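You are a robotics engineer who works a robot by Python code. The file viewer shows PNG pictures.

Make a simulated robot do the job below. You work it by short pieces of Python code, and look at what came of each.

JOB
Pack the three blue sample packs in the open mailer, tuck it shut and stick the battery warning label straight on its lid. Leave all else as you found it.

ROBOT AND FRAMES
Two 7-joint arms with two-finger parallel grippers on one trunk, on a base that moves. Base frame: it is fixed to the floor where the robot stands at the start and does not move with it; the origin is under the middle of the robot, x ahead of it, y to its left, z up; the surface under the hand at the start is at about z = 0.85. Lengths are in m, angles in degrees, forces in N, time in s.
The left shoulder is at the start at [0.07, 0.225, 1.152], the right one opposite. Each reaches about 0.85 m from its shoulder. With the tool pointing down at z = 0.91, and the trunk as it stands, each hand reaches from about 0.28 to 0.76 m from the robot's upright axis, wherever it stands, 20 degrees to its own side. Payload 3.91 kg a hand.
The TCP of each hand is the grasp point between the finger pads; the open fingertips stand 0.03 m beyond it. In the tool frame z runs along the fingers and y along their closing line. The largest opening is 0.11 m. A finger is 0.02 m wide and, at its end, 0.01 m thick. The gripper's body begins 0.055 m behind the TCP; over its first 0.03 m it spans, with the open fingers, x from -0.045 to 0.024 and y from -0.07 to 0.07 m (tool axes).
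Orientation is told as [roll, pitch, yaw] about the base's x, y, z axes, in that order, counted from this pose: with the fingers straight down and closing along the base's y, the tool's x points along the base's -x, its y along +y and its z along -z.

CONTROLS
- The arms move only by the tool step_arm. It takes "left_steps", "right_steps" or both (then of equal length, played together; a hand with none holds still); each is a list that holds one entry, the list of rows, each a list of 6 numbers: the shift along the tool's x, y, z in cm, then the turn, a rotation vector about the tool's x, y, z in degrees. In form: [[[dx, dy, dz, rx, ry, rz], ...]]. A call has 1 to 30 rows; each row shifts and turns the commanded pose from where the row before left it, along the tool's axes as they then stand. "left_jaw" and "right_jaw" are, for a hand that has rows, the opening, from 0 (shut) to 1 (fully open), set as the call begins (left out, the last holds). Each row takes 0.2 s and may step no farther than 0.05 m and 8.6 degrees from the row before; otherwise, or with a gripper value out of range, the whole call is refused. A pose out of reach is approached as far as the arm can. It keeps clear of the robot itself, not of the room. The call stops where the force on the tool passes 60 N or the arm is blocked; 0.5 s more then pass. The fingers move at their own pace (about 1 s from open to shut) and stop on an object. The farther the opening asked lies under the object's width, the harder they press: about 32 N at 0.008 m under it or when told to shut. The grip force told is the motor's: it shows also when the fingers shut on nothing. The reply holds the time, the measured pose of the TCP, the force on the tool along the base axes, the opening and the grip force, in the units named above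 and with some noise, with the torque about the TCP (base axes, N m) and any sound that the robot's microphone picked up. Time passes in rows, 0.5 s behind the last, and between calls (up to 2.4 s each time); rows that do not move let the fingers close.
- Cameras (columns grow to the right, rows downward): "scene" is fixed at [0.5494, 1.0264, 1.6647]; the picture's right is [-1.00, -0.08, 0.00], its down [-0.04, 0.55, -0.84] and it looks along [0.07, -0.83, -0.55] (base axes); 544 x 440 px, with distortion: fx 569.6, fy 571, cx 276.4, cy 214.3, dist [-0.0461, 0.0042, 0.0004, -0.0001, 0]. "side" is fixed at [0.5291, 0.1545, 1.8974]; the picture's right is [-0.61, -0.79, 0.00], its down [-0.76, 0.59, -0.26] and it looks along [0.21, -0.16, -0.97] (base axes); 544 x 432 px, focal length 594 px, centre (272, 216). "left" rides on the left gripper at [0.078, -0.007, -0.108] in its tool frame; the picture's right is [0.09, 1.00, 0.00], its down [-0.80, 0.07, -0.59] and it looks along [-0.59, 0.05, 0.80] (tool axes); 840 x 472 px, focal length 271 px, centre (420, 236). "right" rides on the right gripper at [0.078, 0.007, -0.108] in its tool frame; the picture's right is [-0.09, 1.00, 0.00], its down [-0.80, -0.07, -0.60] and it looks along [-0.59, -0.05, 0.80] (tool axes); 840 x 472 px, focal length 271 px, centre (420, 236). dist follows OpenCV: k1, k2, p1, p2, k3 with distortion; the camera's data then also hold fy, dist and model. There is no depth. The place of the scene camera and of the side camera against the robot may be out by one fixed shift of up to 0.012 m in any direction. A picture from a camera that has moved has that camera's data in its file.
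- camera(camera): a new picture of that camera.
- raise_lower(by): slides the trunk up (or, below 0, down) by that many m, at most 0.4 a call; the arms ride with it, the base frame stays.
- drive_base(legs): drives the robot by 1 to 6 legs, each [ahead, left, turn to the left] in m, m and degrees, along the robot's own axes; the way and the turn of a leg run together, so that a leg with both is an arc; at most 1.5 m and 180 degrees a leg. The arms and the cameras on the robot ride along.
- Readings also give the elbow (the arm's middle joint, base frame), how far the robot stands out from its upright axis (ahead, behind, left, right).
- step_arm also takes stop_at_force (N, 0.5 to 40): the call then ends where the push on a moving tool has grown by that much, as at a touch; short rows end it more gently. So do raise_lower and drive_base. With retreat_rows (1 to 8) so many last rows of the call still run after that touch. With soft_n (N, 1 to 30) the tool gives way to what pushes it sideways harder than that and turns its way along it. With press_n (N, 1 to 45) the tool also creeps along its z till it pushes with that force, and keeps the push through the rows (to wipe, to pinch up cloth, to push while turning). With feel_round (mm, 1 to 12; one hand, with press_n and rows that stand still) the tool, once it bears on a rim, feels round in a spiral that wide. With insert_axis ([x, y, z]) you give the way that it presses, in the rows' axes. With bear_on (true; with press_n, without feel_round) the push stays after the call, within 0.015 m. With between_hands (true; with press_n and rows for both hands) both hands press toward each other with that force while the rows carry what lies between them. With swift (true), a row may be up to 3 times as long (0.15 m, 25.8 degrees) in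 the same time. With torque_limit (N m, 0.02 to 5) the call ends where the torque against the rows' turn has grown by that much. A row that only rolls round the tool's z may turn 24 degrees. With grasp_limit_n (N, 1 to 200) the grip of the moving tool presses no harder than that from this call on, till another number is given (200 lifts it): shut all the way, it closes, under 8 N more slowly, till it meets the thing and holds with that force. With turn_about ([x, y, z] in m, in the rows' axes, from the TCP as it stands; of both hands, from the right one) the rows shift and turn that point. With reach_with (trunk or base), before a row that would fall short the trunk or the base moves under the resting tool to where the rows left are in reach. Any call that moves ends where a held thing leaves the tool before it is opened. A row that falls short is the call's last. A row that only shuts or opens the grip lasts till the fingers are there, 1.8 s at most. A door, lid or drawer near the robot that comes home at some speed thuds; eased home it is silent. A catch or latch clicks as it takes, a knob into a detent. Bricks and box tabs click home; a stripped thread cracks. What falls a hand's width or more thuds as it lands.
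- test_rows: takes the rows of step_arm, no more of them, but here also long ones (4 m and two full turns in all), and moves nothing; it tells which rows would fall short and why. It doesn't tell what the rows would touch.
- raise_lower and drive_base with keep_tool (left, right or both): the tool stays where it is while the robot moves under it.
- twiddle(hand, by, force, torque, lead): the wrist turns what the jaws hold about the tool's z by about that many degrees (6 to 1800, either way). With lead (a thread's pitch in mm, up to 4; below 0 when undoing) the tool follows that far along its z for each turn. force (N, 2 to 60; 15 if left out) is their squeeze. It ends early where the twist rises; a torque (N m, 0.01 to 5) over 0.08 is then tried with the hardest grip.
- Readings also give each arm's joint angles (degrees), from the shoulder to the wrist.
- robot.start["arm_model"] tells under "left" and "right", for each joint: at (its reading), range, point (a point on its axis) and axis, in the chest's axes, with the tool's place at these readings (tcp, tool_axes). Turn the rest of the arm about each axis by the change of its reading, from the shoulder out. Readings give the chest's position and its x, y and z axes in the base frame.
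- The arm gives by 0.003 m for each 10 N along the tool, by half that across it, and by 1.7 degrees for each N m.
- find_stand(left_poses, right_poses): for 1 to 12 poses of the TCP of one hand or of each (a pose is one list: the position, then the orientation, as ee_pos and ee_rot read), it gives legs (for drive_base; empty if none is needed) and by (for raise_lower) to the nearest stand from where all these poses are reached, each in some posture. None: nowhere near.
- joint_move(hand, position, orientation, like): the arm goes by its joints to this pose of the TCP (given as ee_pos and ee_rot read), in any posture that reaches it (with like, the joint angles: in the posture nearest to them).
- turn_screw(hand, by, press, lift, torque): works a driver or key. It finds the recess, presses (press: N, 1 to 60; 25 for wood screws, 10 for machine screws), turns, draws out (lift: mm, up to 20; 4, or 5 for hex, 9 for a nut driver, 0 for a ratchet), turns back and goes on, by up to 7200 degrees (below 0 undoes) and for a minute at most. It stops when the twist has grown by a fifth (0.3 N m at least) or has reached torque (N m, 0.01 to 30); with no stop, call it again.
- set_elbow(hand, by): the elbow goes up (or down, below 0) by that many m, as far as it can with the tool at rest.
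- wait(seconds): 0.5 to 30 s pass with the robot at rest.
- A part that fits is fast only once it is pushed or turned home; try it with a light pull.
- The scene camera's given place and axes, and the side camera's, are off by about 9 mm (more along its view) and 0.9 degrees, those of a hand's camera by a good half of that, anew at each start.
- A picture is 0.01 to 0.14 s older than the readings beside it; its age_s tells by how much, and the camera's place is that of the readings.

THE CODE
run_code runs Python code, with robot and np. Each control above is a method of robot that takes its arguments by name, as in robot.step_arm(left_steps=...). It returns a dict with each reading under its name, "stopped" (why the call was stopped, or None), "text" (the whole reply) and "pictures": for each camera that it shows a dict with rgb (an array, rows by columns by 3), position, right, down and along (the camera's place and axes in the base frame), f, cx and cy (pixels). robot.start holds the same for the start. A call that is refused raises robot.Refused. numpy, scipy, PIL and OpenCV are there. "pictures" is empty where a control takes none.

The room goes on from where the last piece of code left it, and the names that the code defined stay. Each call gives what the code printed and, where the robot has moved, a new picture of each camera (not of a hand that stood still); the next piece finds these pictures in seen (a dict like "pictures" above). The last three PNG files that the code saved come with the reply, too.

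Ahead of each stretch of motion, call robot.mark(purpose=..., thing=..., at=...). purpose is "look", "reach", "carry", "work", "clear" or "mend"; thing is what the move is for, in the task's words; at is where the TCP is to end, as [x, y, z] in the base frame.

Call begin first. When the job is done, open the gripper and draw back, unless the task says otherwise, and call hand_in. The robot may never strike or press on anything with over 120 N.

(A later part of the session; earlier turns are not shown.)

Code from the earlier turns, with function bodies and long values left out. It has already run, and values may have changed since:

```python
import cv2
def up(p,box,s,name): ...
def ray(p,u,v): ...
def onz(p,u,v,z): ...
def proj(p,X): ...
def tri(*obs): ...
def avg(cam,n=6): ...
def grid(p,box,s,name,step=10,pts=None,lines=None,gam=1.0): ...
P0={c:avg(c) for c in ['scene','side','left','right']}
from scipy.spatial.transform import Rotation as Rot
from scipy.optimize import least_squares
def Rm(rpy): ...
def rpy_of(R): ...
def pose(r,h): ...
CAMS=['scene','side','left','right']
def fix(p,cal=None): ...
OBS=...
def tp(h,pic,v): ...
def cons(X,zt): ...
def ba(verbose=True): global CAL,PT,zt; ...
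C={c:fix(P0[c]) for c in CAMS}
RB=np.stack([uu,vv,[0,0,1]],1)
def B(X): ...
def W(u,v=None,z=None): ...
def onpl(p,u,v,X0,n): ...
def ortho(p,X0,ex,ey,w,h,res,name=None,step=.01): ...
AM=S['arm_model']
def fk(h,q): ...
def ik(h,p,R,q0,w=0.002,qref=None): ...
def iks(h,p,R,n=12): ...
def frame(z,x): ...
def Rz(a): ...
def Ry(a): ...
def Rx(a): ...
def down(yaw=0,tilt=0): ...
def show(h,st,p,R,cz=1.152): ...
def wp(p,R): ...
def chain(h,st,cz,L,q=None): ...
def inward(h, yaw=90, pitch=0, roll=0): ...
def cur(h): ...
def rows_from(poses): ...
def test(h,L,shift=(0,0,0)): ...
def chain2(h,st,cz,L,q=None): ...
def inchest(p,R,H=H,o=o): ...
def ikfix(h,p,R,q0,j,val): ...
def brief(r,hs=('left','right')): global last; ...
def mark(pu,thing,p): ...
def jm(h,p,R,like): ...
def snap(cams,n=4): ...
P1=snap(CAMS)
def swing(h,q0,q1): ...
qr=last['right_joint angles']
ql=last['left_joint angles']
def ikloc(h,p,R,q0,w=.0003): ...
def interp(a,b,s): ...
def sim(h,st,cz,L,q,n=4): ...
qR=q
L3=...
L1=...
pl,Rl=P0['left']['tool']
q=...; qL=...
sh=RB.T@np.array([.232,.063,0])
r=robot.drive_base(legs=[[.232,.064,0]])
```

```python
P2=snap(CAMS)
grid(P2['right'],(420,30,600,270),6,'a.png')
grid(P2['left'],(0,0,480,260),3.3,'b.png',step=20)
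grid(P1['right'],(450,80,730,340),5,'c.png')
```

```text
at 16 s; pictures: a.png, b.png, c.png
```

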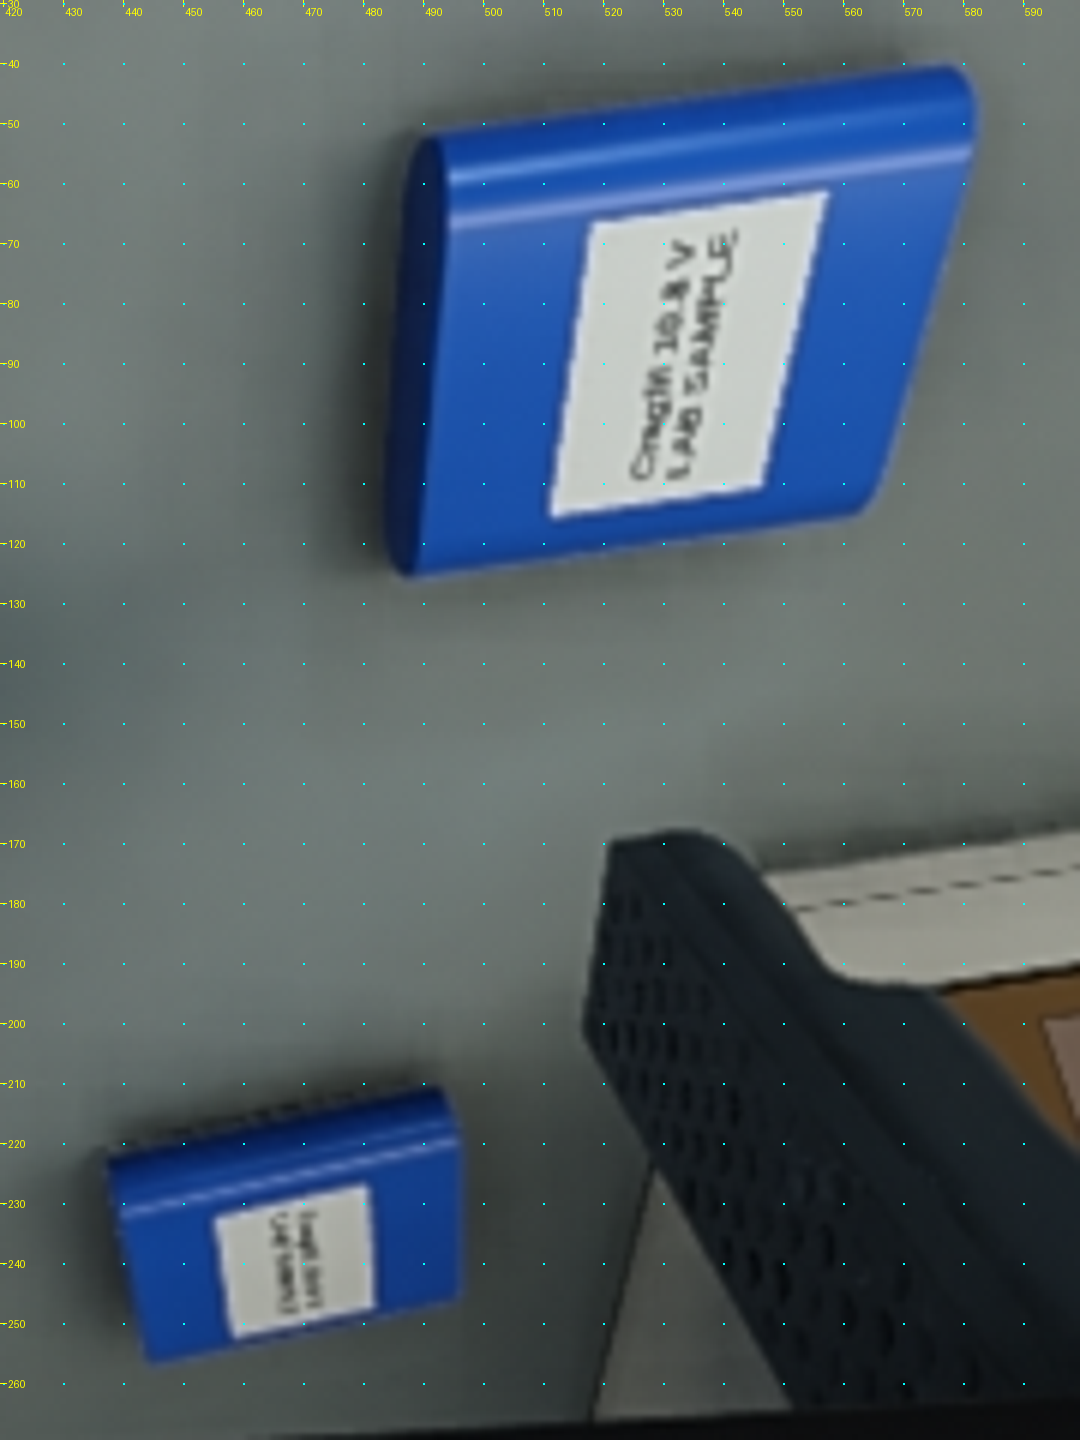

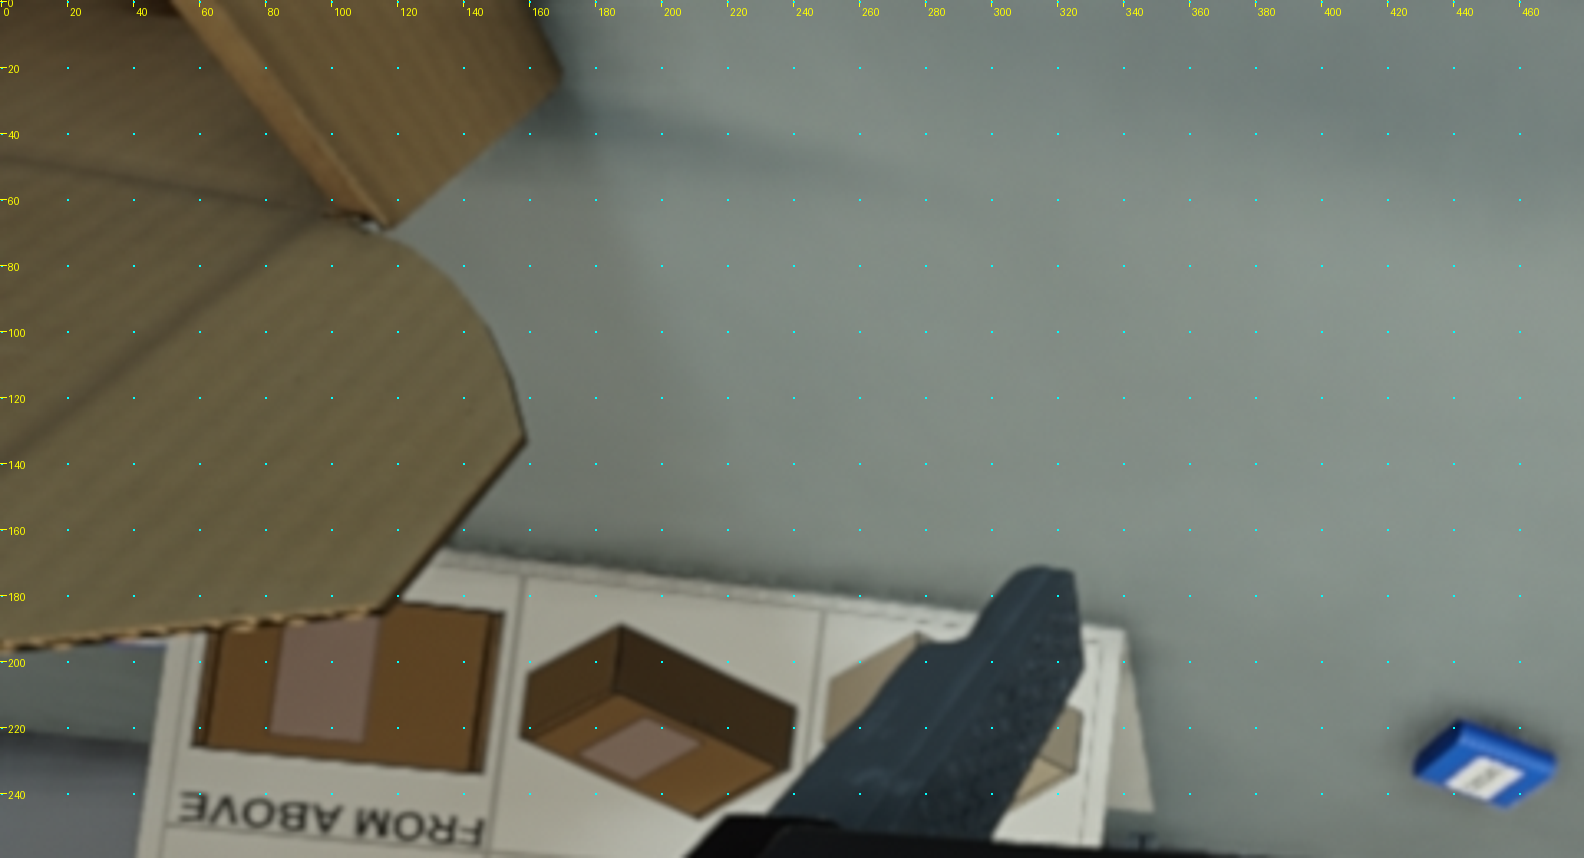

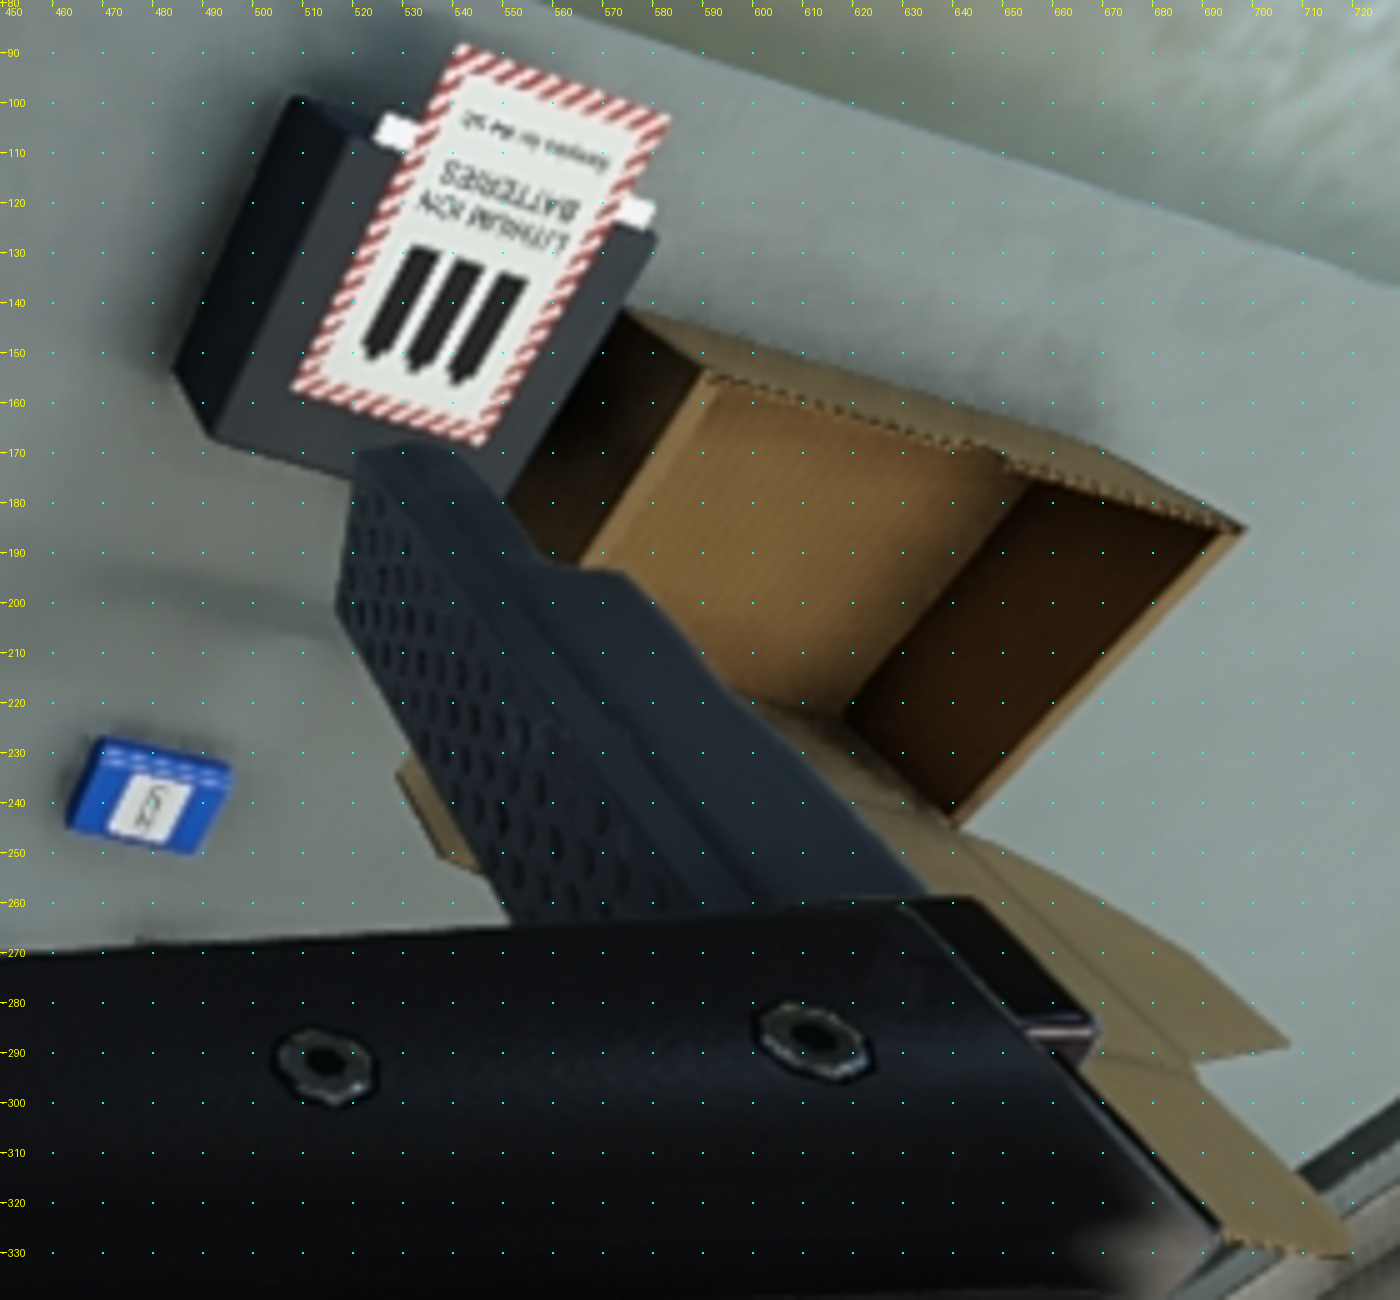

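```python
grid(P2['left'],(420,210,480,255),18,'a.png',step=5)
grid(P1['left'],(285,105,485,270),7,'b.png')
grid(P2['side'],(0,290,90,380),10,'c.png',gam=.6,pts=[tp('left',P2,[sx*.01,sy*.055,.03]) for sx in (1,-1) for sy in (1,-1)])
print(proj(fix(P2['side']),[tp('left',P2,[sx*.01,-.063,.03]) for sx in (1,-1)]),proj(fix(P2['scene']),[tp('left',P2,[sx*.01,.063,.03]) for sx in (1,-1)]))
```

```text
[[ 64.9682 315.9983]
 [ 59.2751 303.3709]] [[134.4306 330.9227]
 [122.9406 324.1354]]
at 16 s; pictures: a.png, b.png, c.png
```

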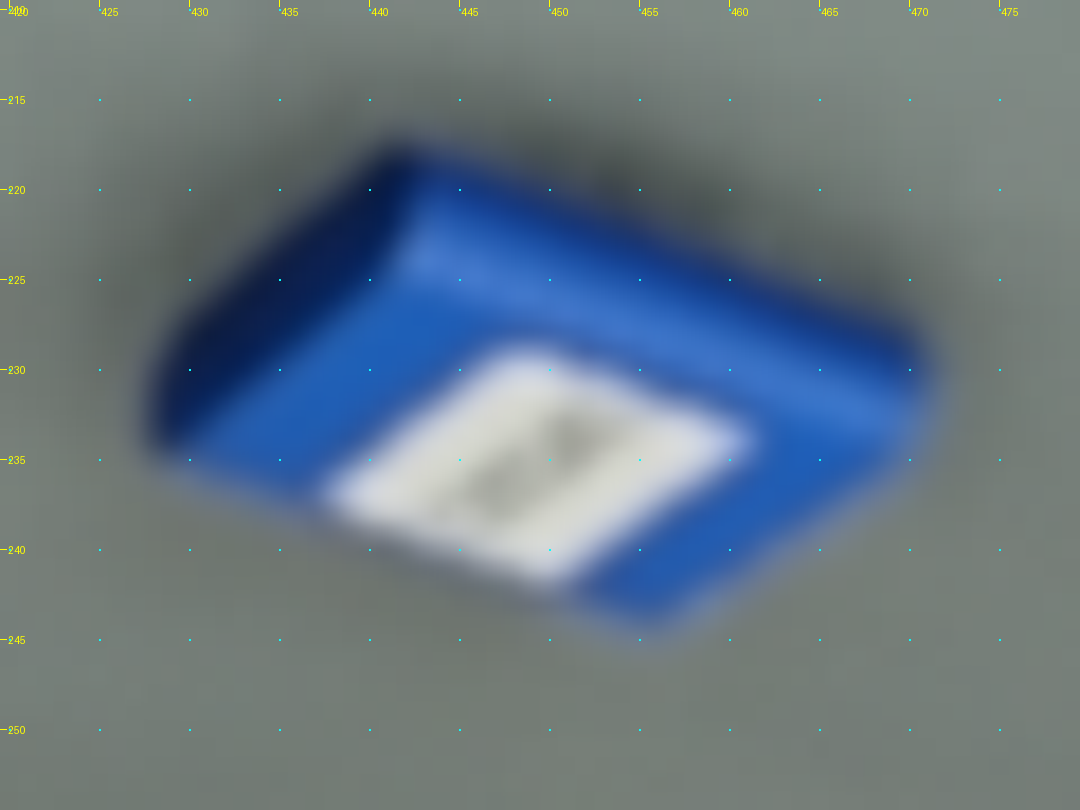

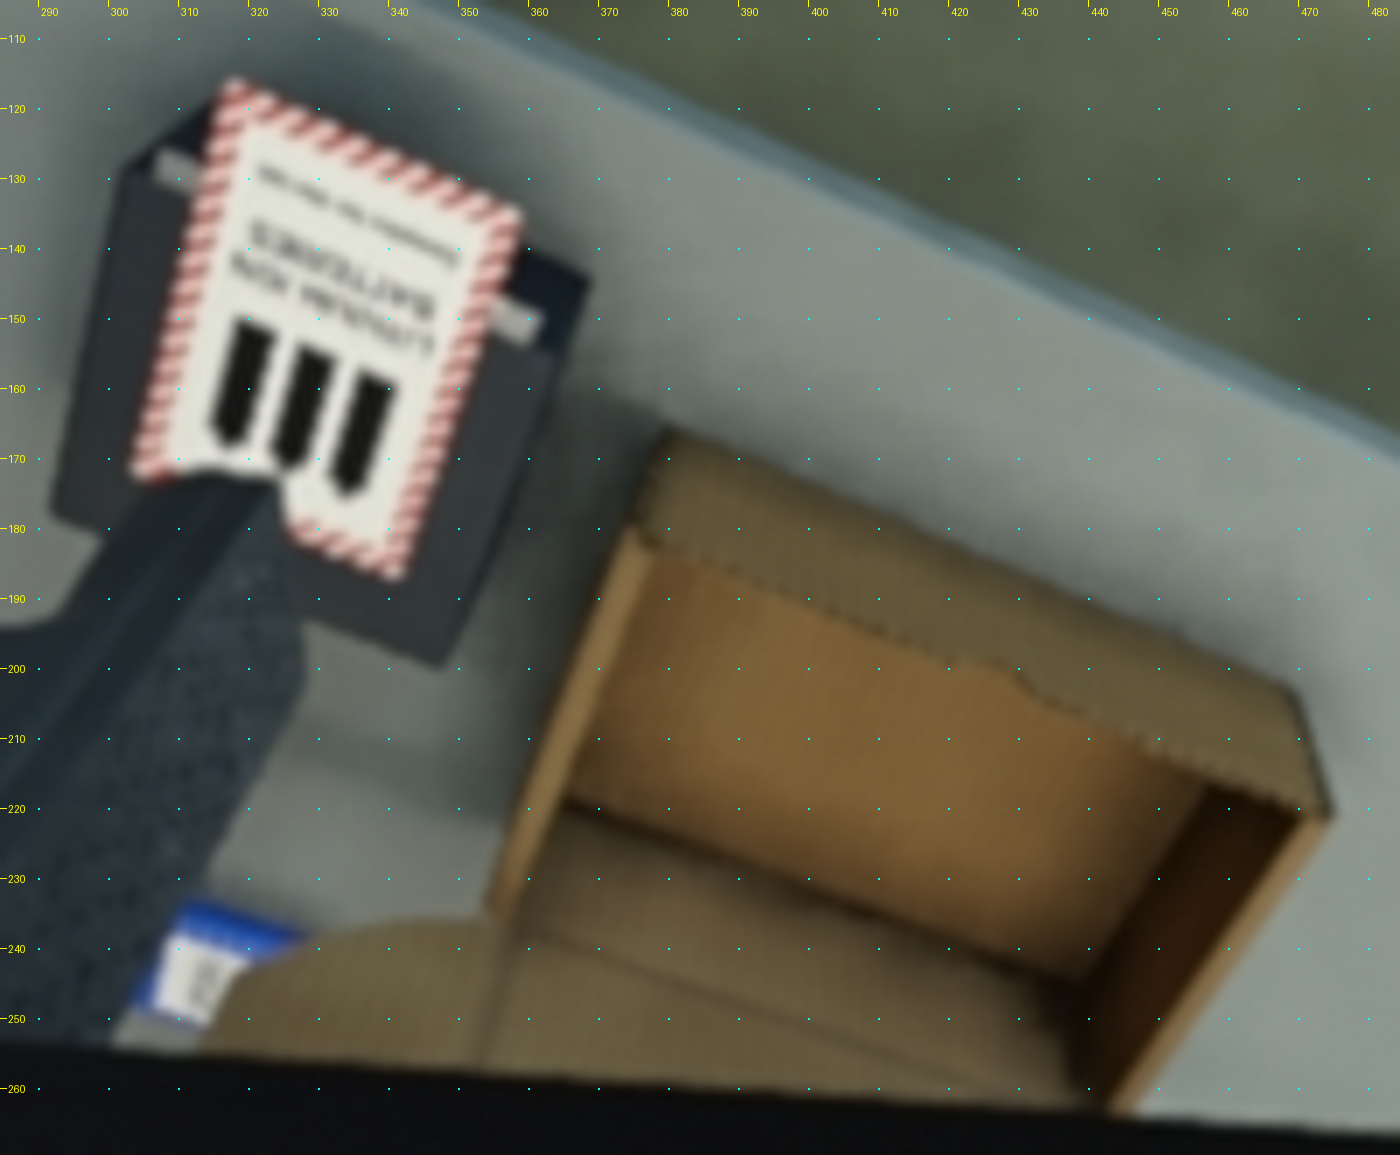

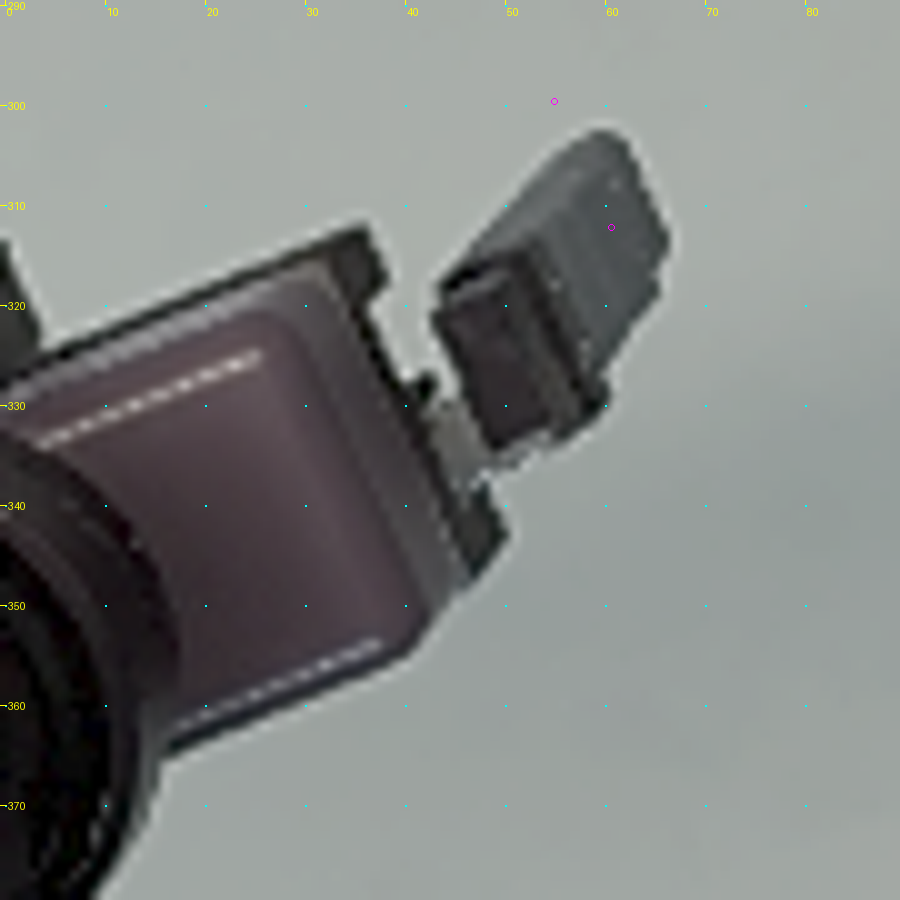

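```python
def add(p,d): OBS.extend([(k,p,*uv) for k,uv in d.items()])
add(P2['right'],{'p1_fr':(518,66.3),'p1_fl':(557.8,61),'p1_bl':(546.5,110.5),'p1_br':(510.8,115.8),'pk_a':(455,232.3),'pk_b':(480.7,226.7),'pk_c':(482,247.3),'pk_d':(458.2,252.7)})
add(P0['side'],{'p1_bl':(329,151.7),'p1_br':(344.3,147),'p1_fr':(351.7,164.7),'p1_fl':(336,170),'pk_c':(321,70),'pk_d':(335.3,64.3),'earL2':(145.5,275)})
add(P0['scene'],{'earL2':(197.7,252.5),'box_blb':(218.5,292)})
add(P2['left'],{'box_blt':(117.5,69),'box_blb':(170.5,22),'earL2':(158.8,133),'earL':(117,184.5),'card_l':(340.5,190.5)})
add(P1['right'],{'lab_fr':(541,88),'lab_fl':(584,102.7),'lab_bl':(546,168.5),'lab_br':(507.3,157.3),'box_frt':(589.7,153.3),'box_flt':(699.5,185),'box_flb':(669.5,169),'earL':(708,288.3),'box_blt':(641,245),'disp_frb':(508,98),'earR':(537.5,251)})
add(P1['left'],{'lab_fr':(316.7,115.3),'lab_fl':(359.5,134.5),'lab_bl':(341.7,187.7),'lab_br':(303,172.3),'box_frt':(373.7,179.5),'box_flt':(475.2,221.3),'box_flb':(469.5,203),'box_frb':(379.5,165),'disp_flb':(369.3,144),'disp_bl':(347.7,200.5)})
ba()
C={c:fix(P0[c]) for c in CAMS}
vv=(PT['box_flt']-PT['box_frt']); vv[2]=0; vv/=np.linalg.norm(vv); uu=np.array([vv[1],-vv[0],0])
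O=(PT['box_flt']+PT['box_frt'])/2; O[2]=0; RB=np.stack([uu,vv,[0,0,1]],1); YAW=np.degrees(np.arctan2(uu[1],uu[0])); print(O,YAW)
for k in PT: print(k,B(PT[k]))
def rect(Q): # back-left, back-right, front-right, front-left
    Q=np.array(Q); return Q.mean(0),np.degrees(np.arctan2(*(Q[0]+Q[1]-Q[2]-Q[3])[1::-1])).round(1),(np.degrees(np.arctan2(*(Q[0]-Q[1]-Q[2]+Q[3])[1::-1]))-90).round(1)
print(rect([B(PT[k]) for k in ['p1_bl','p1_br','p1_fr','p1_fl']]),rect([B(PT[k]) for k in ['pk_c','pk_d','pk_a','pk_b']]))
print(rect([B(onz(fix(P2['left']),*q,.869)) for q in [(450,242.3),(436.7,237.3),(448.3,228.2),(462,233.7)]]))
```

```text
cost 53.36828537271005 zt 0.8503541282745962 0.0010384029391606148 [ 0.0222  0.0256  0.0466 -0.0616]
scene [-0.0044  0.008   0.0004] [-1.123  -0.4546 -0.3414]
side [ 0.003  -0.0021  0.0011] [ 0.2922 -0.0933  0.3807]
left [-0.0016  0.0038 -0.0026] [-0.0774  0.0353 -0.0354]
right [0.0009 0.005  0.0103] [-0.2959 -0.1189 -0.475 ]
box_blb [0.7548 0.1411 0.8393] [0.0027 0.0101 0.011 ]
box_blt [0.7524 0.1519 0.9336] [0.0007 0.0012 0.001 ]
box_flb [0.6113 0.2029 0.8511] [0.001  0.0013 0.0011]
box_flt [0.6106 0.2022 0.9331] [0.0009 0.0011 0.001 ]
box_frb [ 0.5335 -0.0176  0.8505] [0.0012 0.001  0.0014]
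box_frt [ 0.5321 -0.0186  0.9331] [0.0008 0.0008 0.001 ]
card_l [1.0028 0.209  0.8505] [0.0016 0.0014 0.0018]
card_r [ 0.8663 -0.188   0.8524] [0.0014 0.0017 0.0019]
card_t [1.147  0.1608 1.1093] [0.002  0.0019 0.0021]
disp_bl [ 0.5902 -0.0775  0.9203] [0.001  0.0013 0.0019]
disp_br [ 0.5482 -0.1873  0.9206] [0.001  0.0016 0.002 ]
disp_flb [ 0.4892 -0.0388  0.8505] [0.0009 0.0009 0.0012]
disp_frb [ 0.448  -0.1486  0.8498] [0.0009 0.001  0.0013]
earL [0.7723 0.2101 1.0448] [0.0006 0.0012 0.0007]
earL2 [0.7722 0.2101 0.9978] [0.0007 0.0014 0.0011]
earR [ 0.652  -0.1258  1.0456] [0.0009 0.001  0.0012]
lab_bl [ 0.5589 -0.0861  0.9239] [0.0009 0.0009 0.0012]
lab_br [ 0.5312 -0.1594  0.9238] [0.0009 0.001  0.0015]
lab_fl [ 0.4506 -0.0461  0.9216] [0.0006 0.0008 0.001 ]
lab_fr [ 0.4234 -0.1186  0.9226] [0.0006 0.0007 0.001 ]
p1_bl [ 0.7865 -0.1811  0.8657] [0.0012 0.0008 0.002 ]
p1_br [ 0.7772 -0.2102  0.8647] [0.0012 0.0007 0.0022]
p1_fl [ 0.7518 -0.169   0.8656] [0.0009 0.0008 0.0019]
p1_fr [ 0.7416 -0.1982  0.8658] [0.0009 0.0007 0.0022]
pk_a [ 0.8834 -0.2989  0.8654] [0.0014 0.0008 0.0015]
pk_b [ 0.8901 -0.2686  0.8655] [0.0015 0.0007 0.0015]
pk_c [ 0.9278 -0.2772  0.8646] [0.0021 0.0008 0.0021]
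pk_d [ 0.9203 -0.3073  0.8651] [0.0022 0.0009 0.0023]
big box_flt right [1.8091 0.1611]
big box_flb right [-2.5004 -1.1145]
big earL right [-1.7124 -0.1779]
big [0.361  0.0044 1.0882] left [ 1.7861 -0.2986]
big [0.381  0.0044 1.0882] left [0.477  1.4677]
big [ 0.4199 -0.2532  1.0682] right [0.2695 1.4015]
[0.5714 0.0918 0.    ] -19.582863875329387
box_blb [0.1564 0.1079 0.8393]
box_blt [0.1505 0.1173 0.9336]
box_flb [0.0004 0.1181 0.8511]
box_flt [-0.      0.1172  0.9331]
box_frb [ 0.001  -0.1158  0.8505]
box_frt [ 0.     -0.1172  0.9331]
card_l [0.3672 0.2551 0.8505]
card_r [ 0.3716 -0.1647  0.8524]
card_t [0.5192 0.258  1.1093]
disp_bl [ 0.0745 -0.1532  0.9203]
disp_br [ 0.0717 -0.2707  0.9206]
disp_flb [-0.0337 -0.1506  0.8505]
disp_frb [-0.0356 -0.2679  0.8498]
earL [0.1497 0.1789 1.0448]
earL2 [0.1496 0.1787 0.9978]
earR [ 0.1489 -0.178   1.0456]
lab_bl [ 0.0479 -0.1717  0.9239]
lab_br [ 0.0464 -0.2501  0.9238]
lab_fl [-0.0675 -0.1704  0.9216]
lab_fr [-0.0688 -0.2478  0.9226]
p1_bl [ 0.2942 -0.1849  0.8657]
p1_br [ 0.2951 -0.2156  0.8647]
p1_fl [ 0.2575 -0.1852  0.8656]
p1_fr [ 0.2576 -0.2162  0.8658]
pk_a [ 0.4249 -0.2635  0.8654]
pk_b [ 0.4211 -0.2327  0.8655]
pk_c [ 0.4595 -0.2282  0.8646]
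pk_d [ 0.4626 -0.259   0.8651]
(array([ 0.2761, -0.2005,  0.8654]), np.float64(0.6), np.float64(1.0)) (array([ 0.442 , -0.2459,  0.8652]), np.float64(6.8), np.float64(6.4))
(array([0.44 , 0.462, 0.869]), np.float64(-21.0), np.float64(-23.6))
at 16 s; pictures: none, as the robot has not moved
```

```python
from scipy.interpolate import PchipInterpolator
def curve(L,ts=None):
    Ps=np.array([p for p,R in L],float); Rm_=L[len(L)//2][1]
    rv=np.array([Rot.from_matrix(Rm_.T@R).as_rotvec() for p,R in L])
    if ts is None:
        d=np.hypot(np.linalg.norm(np.diff(Ps,axis=0),axis=1),.2*np.linalg.norm(np.diff(rv,axis=0),axis=1))**.7+1e-6
        ts=np.concatenate([[0],np.cumsum(d)])
    ts=np.array(ts,float)/ts[-1]
    f=PchipInterpolator(ts,np.hstack([Ps,rv]))
    return lambda s:(f(s)[:3],Rm_@Rot.from_rotvec(f(s)[3:]).as_matrix())
def sample(fs,vmax=.04,wmax=7.5,ease=True):
    ss=np.linspace(0,1,301); cost=np.zeros(300)
    for f in fs.values():
        r=np.array(rows_from([f(s) for s in ss]))
        cost=np.maximum(cost,np.maximum(np.linalg.norm(r[:,:3],axis=1)/100/vmax,np.linalg.norm(r[:,3:],axis=1)/wmax))
    c=np.concatenate([[0],np.cumsum(cost+1e-9)]); n=1
    while True:
        w=np.ones(n)
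        if ease: w=np.minimum(1,np.minimum((np.arange(n)+1)/2.5,(np.arange(n)[::-1]+.7)/3.2))
        if w.sum()>=c[-1]: break
        n+=1
    s=np.interp(np.concatenate([[0],np.cumsum(w)])/w.sum()*c[-1],c,ss)
    return {h:[f(x) for x in s] for h,f in fs.items()}
def play(poses,jaw={},hold=0,dry=False,quiet=False,**kw):
    rows={h:rows_from(p)+[[0.]*6]*hold for h,p in poses.items()}; n=len(next(iter(rows.values())))
    if dry:
        k=int(np.ceil(n/29)); rr={h:rows_from(p[:-1:k]+[p[-1]]) for h,p in poses.items()}
        print(n,'rows:',robot.test_rows(**{h+'_steps':[r] for h,r in rr.items()})['text']); return
    m=int(np.ceil(n/np.ceil(n/30)))
    for i in range(0,n,m):
        a={h+'_steps':[r[i:i+m]] for h,r in rows.items()}
        if i==0: a.update({h+'_jaw':float(np.clip(j/.11,0,1)) for h,j in jaw.items()})
        r=robot.step_arm(**a,**kw); brief(r,list(rows))
        extra=[l for l in r['text'].split('\n') if not l.startswith(('t:','left_','right_','trunk','robot x','stands','chest'))]
        if extra: print(extra)
        if r['stopped']: break
    return r
def go(h,L,jaw=None,vmax=.04,wmax=7.5,**kw):
    return play(sample({h:curve([cur(h)]+L)},vmax,wmax),{} if jaw is None else {h:jaw},**kw)
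def grip(h,w,n=1,**kw):
    p=cur(h); return play({h:[p]*(n+1)},{h:w},**kw)
La=[((.276,-.2025,.935),down(.8,0)),((.276,-.2005,.884),down(.8,0))]
go('right',La,dry=True)
mark('reach','first blue sample pack',La[-1][0])
r=go('right',La,jaw=.09,vmax=.03)
if not r['stopped'] and np.linalg.norm(cur('right')[0]-La[-1][0])<.004:
    r=grip('right',0,grasp_limit_n=20)
```

```text
7 rows: every row is in reach
t 18.7 stopped None base [0.2357, 0.0665, -0.0] chest z 1.3518 {}
  right [ 0.2772 -0.1993  0.8841] [-0.2 -0.1  0.7] F [ 0.7  0.2 -0.8] T [-0.04 -0.04 -0.02] open 0.0897 0.1 
     q [66.1, 38.2, -89.7, 68.8, -69.2, -12.2, 137.1] elb [ 0.1  -0.41  1.25]
["right joints allow a turn about the tool's z of: [40.0, -330.0]"]
t 20.4 stopped None base [0.2357, 0.0665, -0.0] chest z 1.3518 {}
  right [ 0.2772 -0.1999  0.8841] [-0.2  0.1  0.7] F [-0.1 -0.3 -0.8] T [ 0.03 -0.03  0.01] open 0.0673 18.4 
     q [66.1, 38.1, -89.6, 68.4, -69.5, -12.1, 137.0] elb [ 0.1  -0.41  1.25]
["right joints allow a turn about the tool's z of: [40.0, -330.0]"]
at 20 s; pictures: scene, right, side
```

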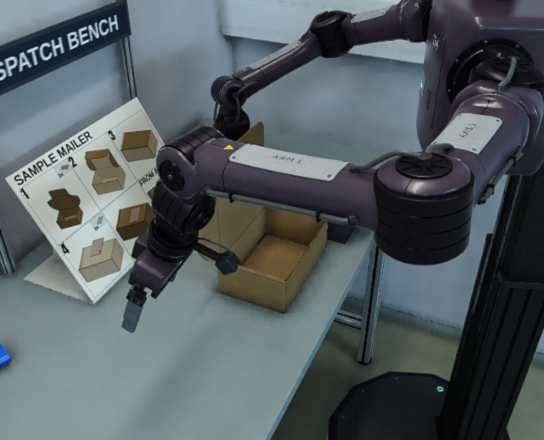

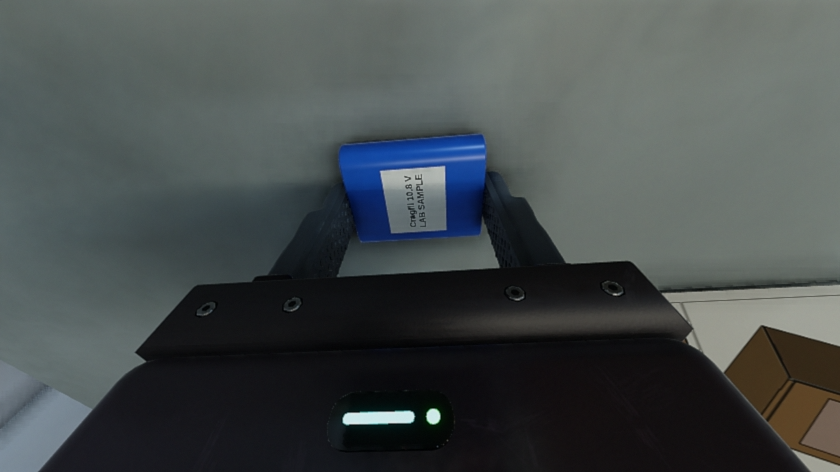

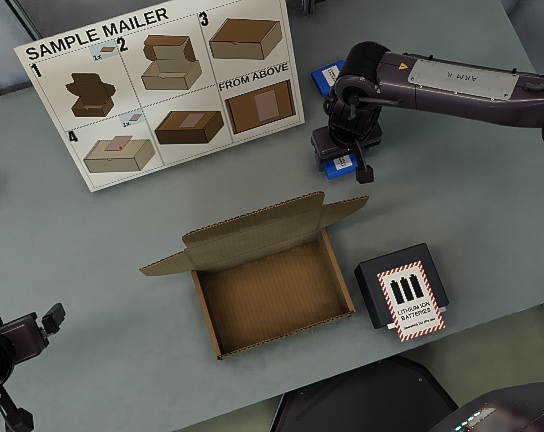

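```python
def handboxes(h,w,pack=None):
    cy=.007 if h=='right' else -.007
    b={'body':((-.024,-.054,-.115),(.024,.054,-.055)),'side':((-.046,-.03,-.105),(-.02,.03,-.06)),'wrist':((-.036,-.036,-.23),(.036,.036,-.115)),
       'cam':((.066,cy-.018,-.15),(.103,cy+.018,-.104)),'arm':((.03,cy-.008,-.15),(.07,cy+.008,-.12))}
    for s,n in((1,'+'),(-1,'-')):
        for nm,t,z0,z1 in(('tip',.01,0,.03),('fin',.015,-.055,0)):
            y=sorted([s*w/2,s*(w/2+t)]); b[nm+n]=((-.01,y[0],z0),(.01,y[1],z1))
    if pack: b['pack']=((-.028,-.0345,.012),(.028,.0345,.034))
    return b
def slab(u,v,z,d=.004):
    g=[np.linspace(a,b,max(2,int((b-a)/d)+1)) for a,b in(u,v,z)]; return np.stack(np.meshgrid(*g),-1).reshape(-1,3)
HU,HZ,LL,LT,FV=.149,.932,.146,.079,.105
def lidf(th):
    t=np.radians(th); return np.array([-np.cos(t),0,np.sin(t)]),np.array([-np.sin(t),0,-np.cos(t)])
def lp(th,s,n,v):
    d,nn=lidf(th); return np.array([HU,0,HZ])+np.multiply.outer(s,d)+np.multiply.outer(n,nn)+np.multiply.outer(v,[0,1.,0])
ew=np.array([0,.02,.045,.06,.074]); es=np.array([.001,.007,.026,.045,.066])
EAR=np.array([(s,w) for w in np.linspace(0,.074,26) for s in np.linspace(np.interp(w,ew,es),.14-w/.074*.027,30)])
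def lidpts(th,phi,psi):
    o={}; g=slab((0,LL),(-FV,FV),(0,0)); o['lid']=lp(th,g[:,0],g[:,2],g[:,1])
    g=slab((0,LT),(-.102,.102),(0,0)); p=np.radians(psi); o['tuck']=lp(th,LL+g[:,0]*np.cos(p),g[:,0]*np.sin(p),g[:,1])
    f=np.radians(phi)
    for s,n in((1,'earL'),(-1,'earR')): o[n]=lp(th,EAR[:,0],EAR[:,1]*np.sin(f),s*(FV+EAR[:,1]*np.cos(f)))
    return o
g=slab((0,1),(-.165,.256),(0,0),.01)
FIXED={'wallF':slab((0,.003),(-.117,.117),(.85,.934)),'wallB':slab((.1475,.1505),(-.117,.117),(.85,.932)),'wallL':slab((0,.15),(.107,.117),(.85,.934)),'wallR':slab((0,.15),(-.117,-.107),(.85,.934)),
 'disp':slab((-.04,.075),(-.271,-.15),(.85,.923),.006),'label':slab((-.069,.048),(-.25,-.17),(.923,.924)),'card':np.stack([.369+.15*g[:,0],g[:,1],.85+.26*g[:,0]],1)}
def clear(h,poses,w,obst,pack=None,thr=.03):
    hb=handboxes(h,w,pack); out={}
    for i,(p,R) in enumerate(poses):
        for on,X in obst.items():
            Y=(X-p)@R
            for bn,(lo,hi) in hb.items():
                D=np.maximum(np.array(lo)-Y,Y-np.array(hi)); d=(np.linalg.norm(np.maximum(D,0),axis=1)+np.minimum(D.max(1),0)).min()
                if d<out.get(on,(thr,))[0]: out[on]=(round(float(d),4),bn,i)
    return out
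OPEN={**FIXED,**lidpts(90,0,0)}
def check(h,L,w,obst=None,pack=None,start=None):
    f=curve([start or cur(h)]+L); print(clear(h,[f(s) for s in np.linspace(0,1,50)],w,obst or OPEN,pack))
    if start is None: go(h,L,dry=True)
Lb=[((.275,-.225,.935),down(5,0)),((.21,-.28,.985),down(30,4)),((.10,-.25,1.0),down(62,6)),((.066,-.13,1.0),down(85,6)),((.073,-.008,.975),down(90,2)),((.076,0,.888),down(90.7,0))]
check('right',Lb,.068,pack=True)
```

```text
{'earR': (0.0225, 'body', 30), 'lid': (0.0187, 'body', 49), 'tuck': (0.021, 'body', 44), 'wallR': (0.026, 'pack', 37), 'wallF': (0.0208, 'body', 49), 'wallB': (0.0204, 'body', 49)}
21 rows: every row is in reach
at 20 s; pictures: scene, side
```

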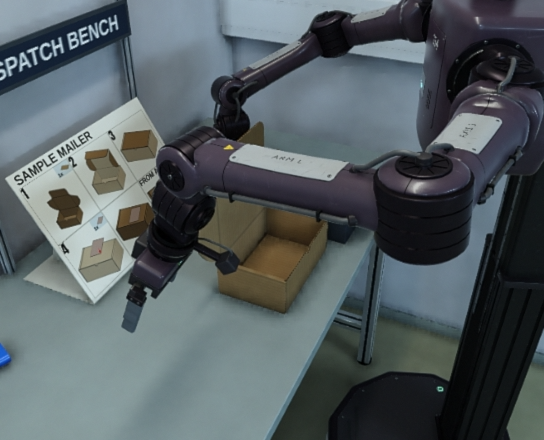

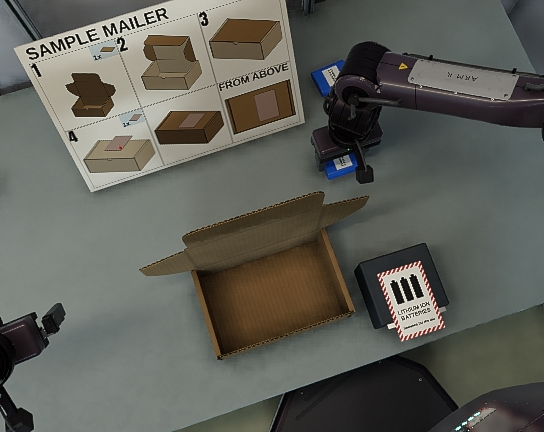

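```python
Lb=[((.275,-.225,.935),down(5,0)),((.21,-.282,.985),down(30,4)),((.095,-.255,1.0),down(62,6)),((.06,-.13,1.0),down(85,6)),((.066,-.008,.975),down(90,2)),((.071,0,.888),down(90.7,0))]
mark('carry','first blue sample pack',Lb[-1][0])
r=go('right',Lb)
```

```text
t 25.1 stopped None base [0.2357, 0.0665, -0.0] chest z 1.3494 {}
  right [ 0.0697 -0.0012  0.8875] [-0.2 -0.1 90.9] F [ 0.4 -0.4 -0.8] T [0.02 0.03 0.  ] open 0.0673 19.1 
     q [76.5, 9.8, -111.6, 87.1, -65.3, -12.4, 95.9] elb [ 0.12 -0.26  1.27]
["right joints allow a turn about the tool's z of: [90.0, -290.0]"]
at 25 s; pictures: scene, right, side
```

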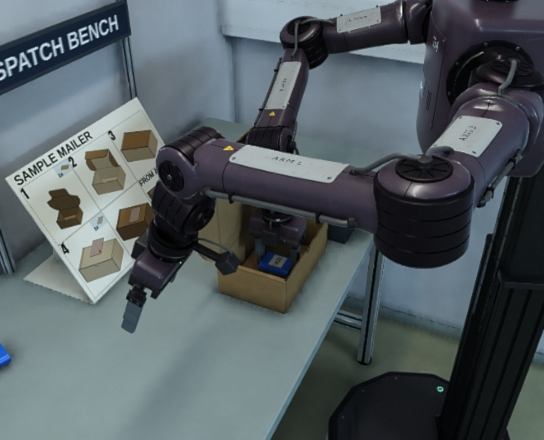

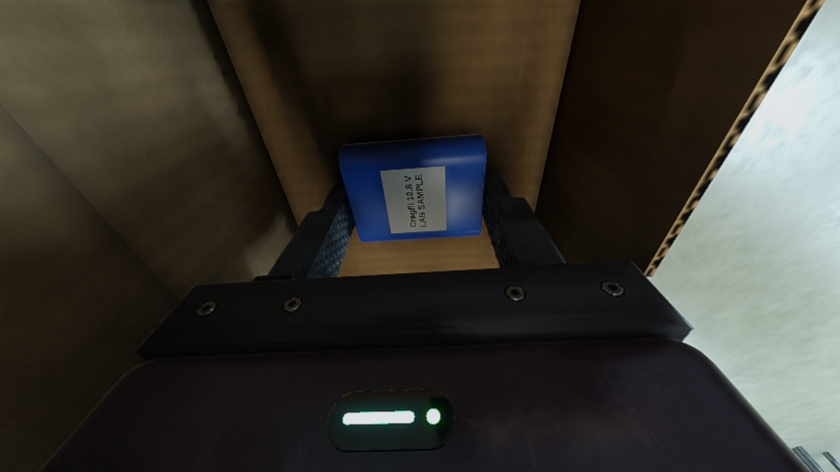

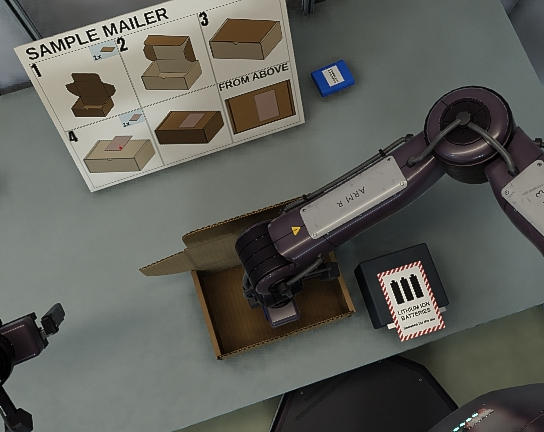

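```python
Pin=snap(['right'])
def tip(p,R,off=(0,0,.03)): return (np.array(p)-R@np.array(off),R)
mark('clear','first blue sample pack',(.066,-.008,.975))
grip('right',.088)
G2=tip((.443,-.2458,.856),down(6.5,15))
Lc=[((.064,-.01,.97),down(90,2)),((.058,-.13,.995),down(85,6)),((.095,-.255,.995),down(62,8)),((.23,-.29,.98),down(28,12)),((.41,-.252,.935),down(6.5,15)),G2]
check('right',Lc,.088)
mark('reach','second blue sample pack',G2[0])
r=go('right',Lc)
print(G2[0])
```

```text
t 25.8 stopped None base [0.2357, 0.0665, -0.0] chest z 1.3494 {}
  right [ 0.0698 -0.0013  0.888 ] [-0.2  0.  90.9] F [-0.8  0.  -0.3] T [-0.03  0.01  0.01] open 0.0876 0.1 
     q [76.5, 9.7, -111.5, 87.0, -65.4, -12.3, 95.8] elb [ 0.12 -0.26  1.27]
["right joints allow a turn about the tool's z of: [90.0, -290.0]"]
{'wallF': (0.0056, 'fin+', 2), 'wallB': (0.0186, 'fin-', 0), 'lid': (0.0202, 'fin-', 0), 'wallR': (0.0286, 'tip-', 12), 'earR': (0.0255, 'fin-', 17), 'card': (0.0237, 'fin+', 49)}
22 rows: every row is in reach
t 31.4 stopped None base [0.2357, 0.0665, -0.0] chest z 1.3532 {}
  right [ 0.435  -0.2494  0.8832] [ -0.  -15.    6.8] F [ 0.5 -1.  -0.3] T [ 0.01  0.   -0.02] open 0.0876 0.0 
     q [72.4, 27.0, -105.6, 34.2, -49.6, 3.3, 116.2] elb [ 0.12 -0.35  1.26]
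["right joints allow a turn about the tool's z of: [310.0, -320.0]"]
[ 0.4353 -0.2467  0.885 ]
at 31 s; pictures: scene, right, side
```

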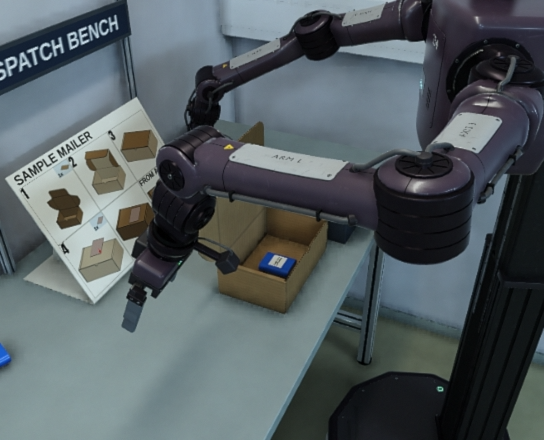

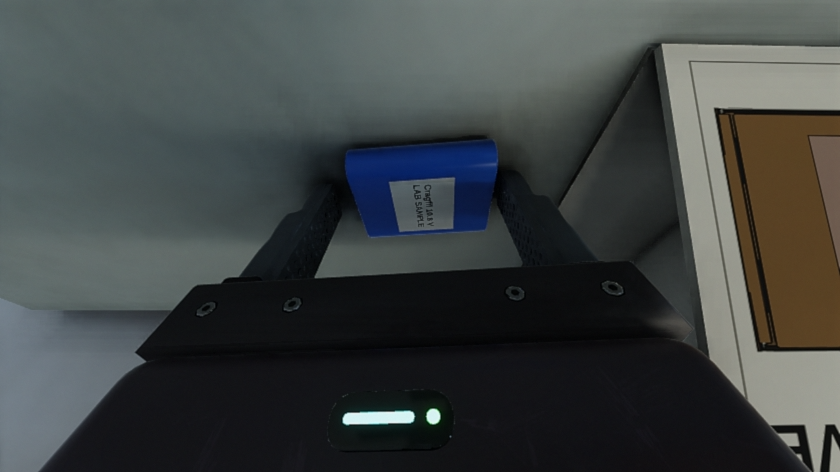

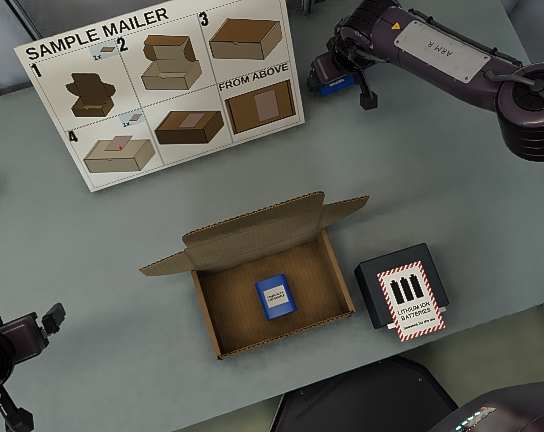

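```python
r=play({'right':[cur('right'),(G2[0]+[0,0,.0003],G2[1])]},{'right':0})
P3=snap(['side','right'])
def blue(p,z,box):
    a=p['rgb'].astype(int); m=(a[...,2]-a[...,0]>35)&(a[...,2]-a[...,1]>20); vs,us=np.nonzero(m)
    k=(us>box[0])&(us<box[2])&(vs>box[1])&(vs<box[3]); q=fix(p)
    X=np.array([B(onz(q,u,v,z))[:2] for u,v in zip(us[k],vs[k])]); return cv2.minAreaRect(X.astype(np.float32))
print(blue(P3['side'],.863,(200,230,350,350)))
q=fix(P3['right']); grid(q,(320,120,520,260),6,'a.png')
Ld=[((.41,-.255,.935),down(6.5,15)),((.23,-.29,.985),down(28,14)),((.095,-.26,1.0),down(62,14)),((.06,-.15,1.0),down(85,15)),((.066,-.068,.965),down(90,15)),((.071,-.067,.8895),down(90,15))]
check('right',Ld,.068,pack=True)
```

```text
t 32.7 stopped None base [0.2357, 0.0665, -0.0] chest z 1.3531 {}
  right [ 0.4342 -0.244   0.8862] [  0.  -15.2   6.2] F [ 0.1  0.4 -0.1] T [ 0.03  0.01 -0.01] open 0.0675 13.1 
     q [72.6, 27.6, -105.1, 35.6, -49.8, 2.2, 117.0] elb [ 0.12 -0.36  1.27]
["right joints allow a turn about the tool's z of: [310.0, -320.0]"]
((0.07320946455001831, -0.00499296747148037), (0.06742945313453674, 0.05395970121026039), 0.7283538579940796)
{'card': (0.0248, 'body', 0), 'wallR': (0.0035, 'body', 49), 'wallF': (0.0142, 'body', 49), 'lid': (0.024, 'body', 49), 'tuck': (0.0284, 'body', 44), 'earR': (0.024, 'body', 49), 'wallB': (0.0229, 'body', 49)}
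21 rows: every row is in reach
at 33 s; pictures: scene, right, side, a.png
```

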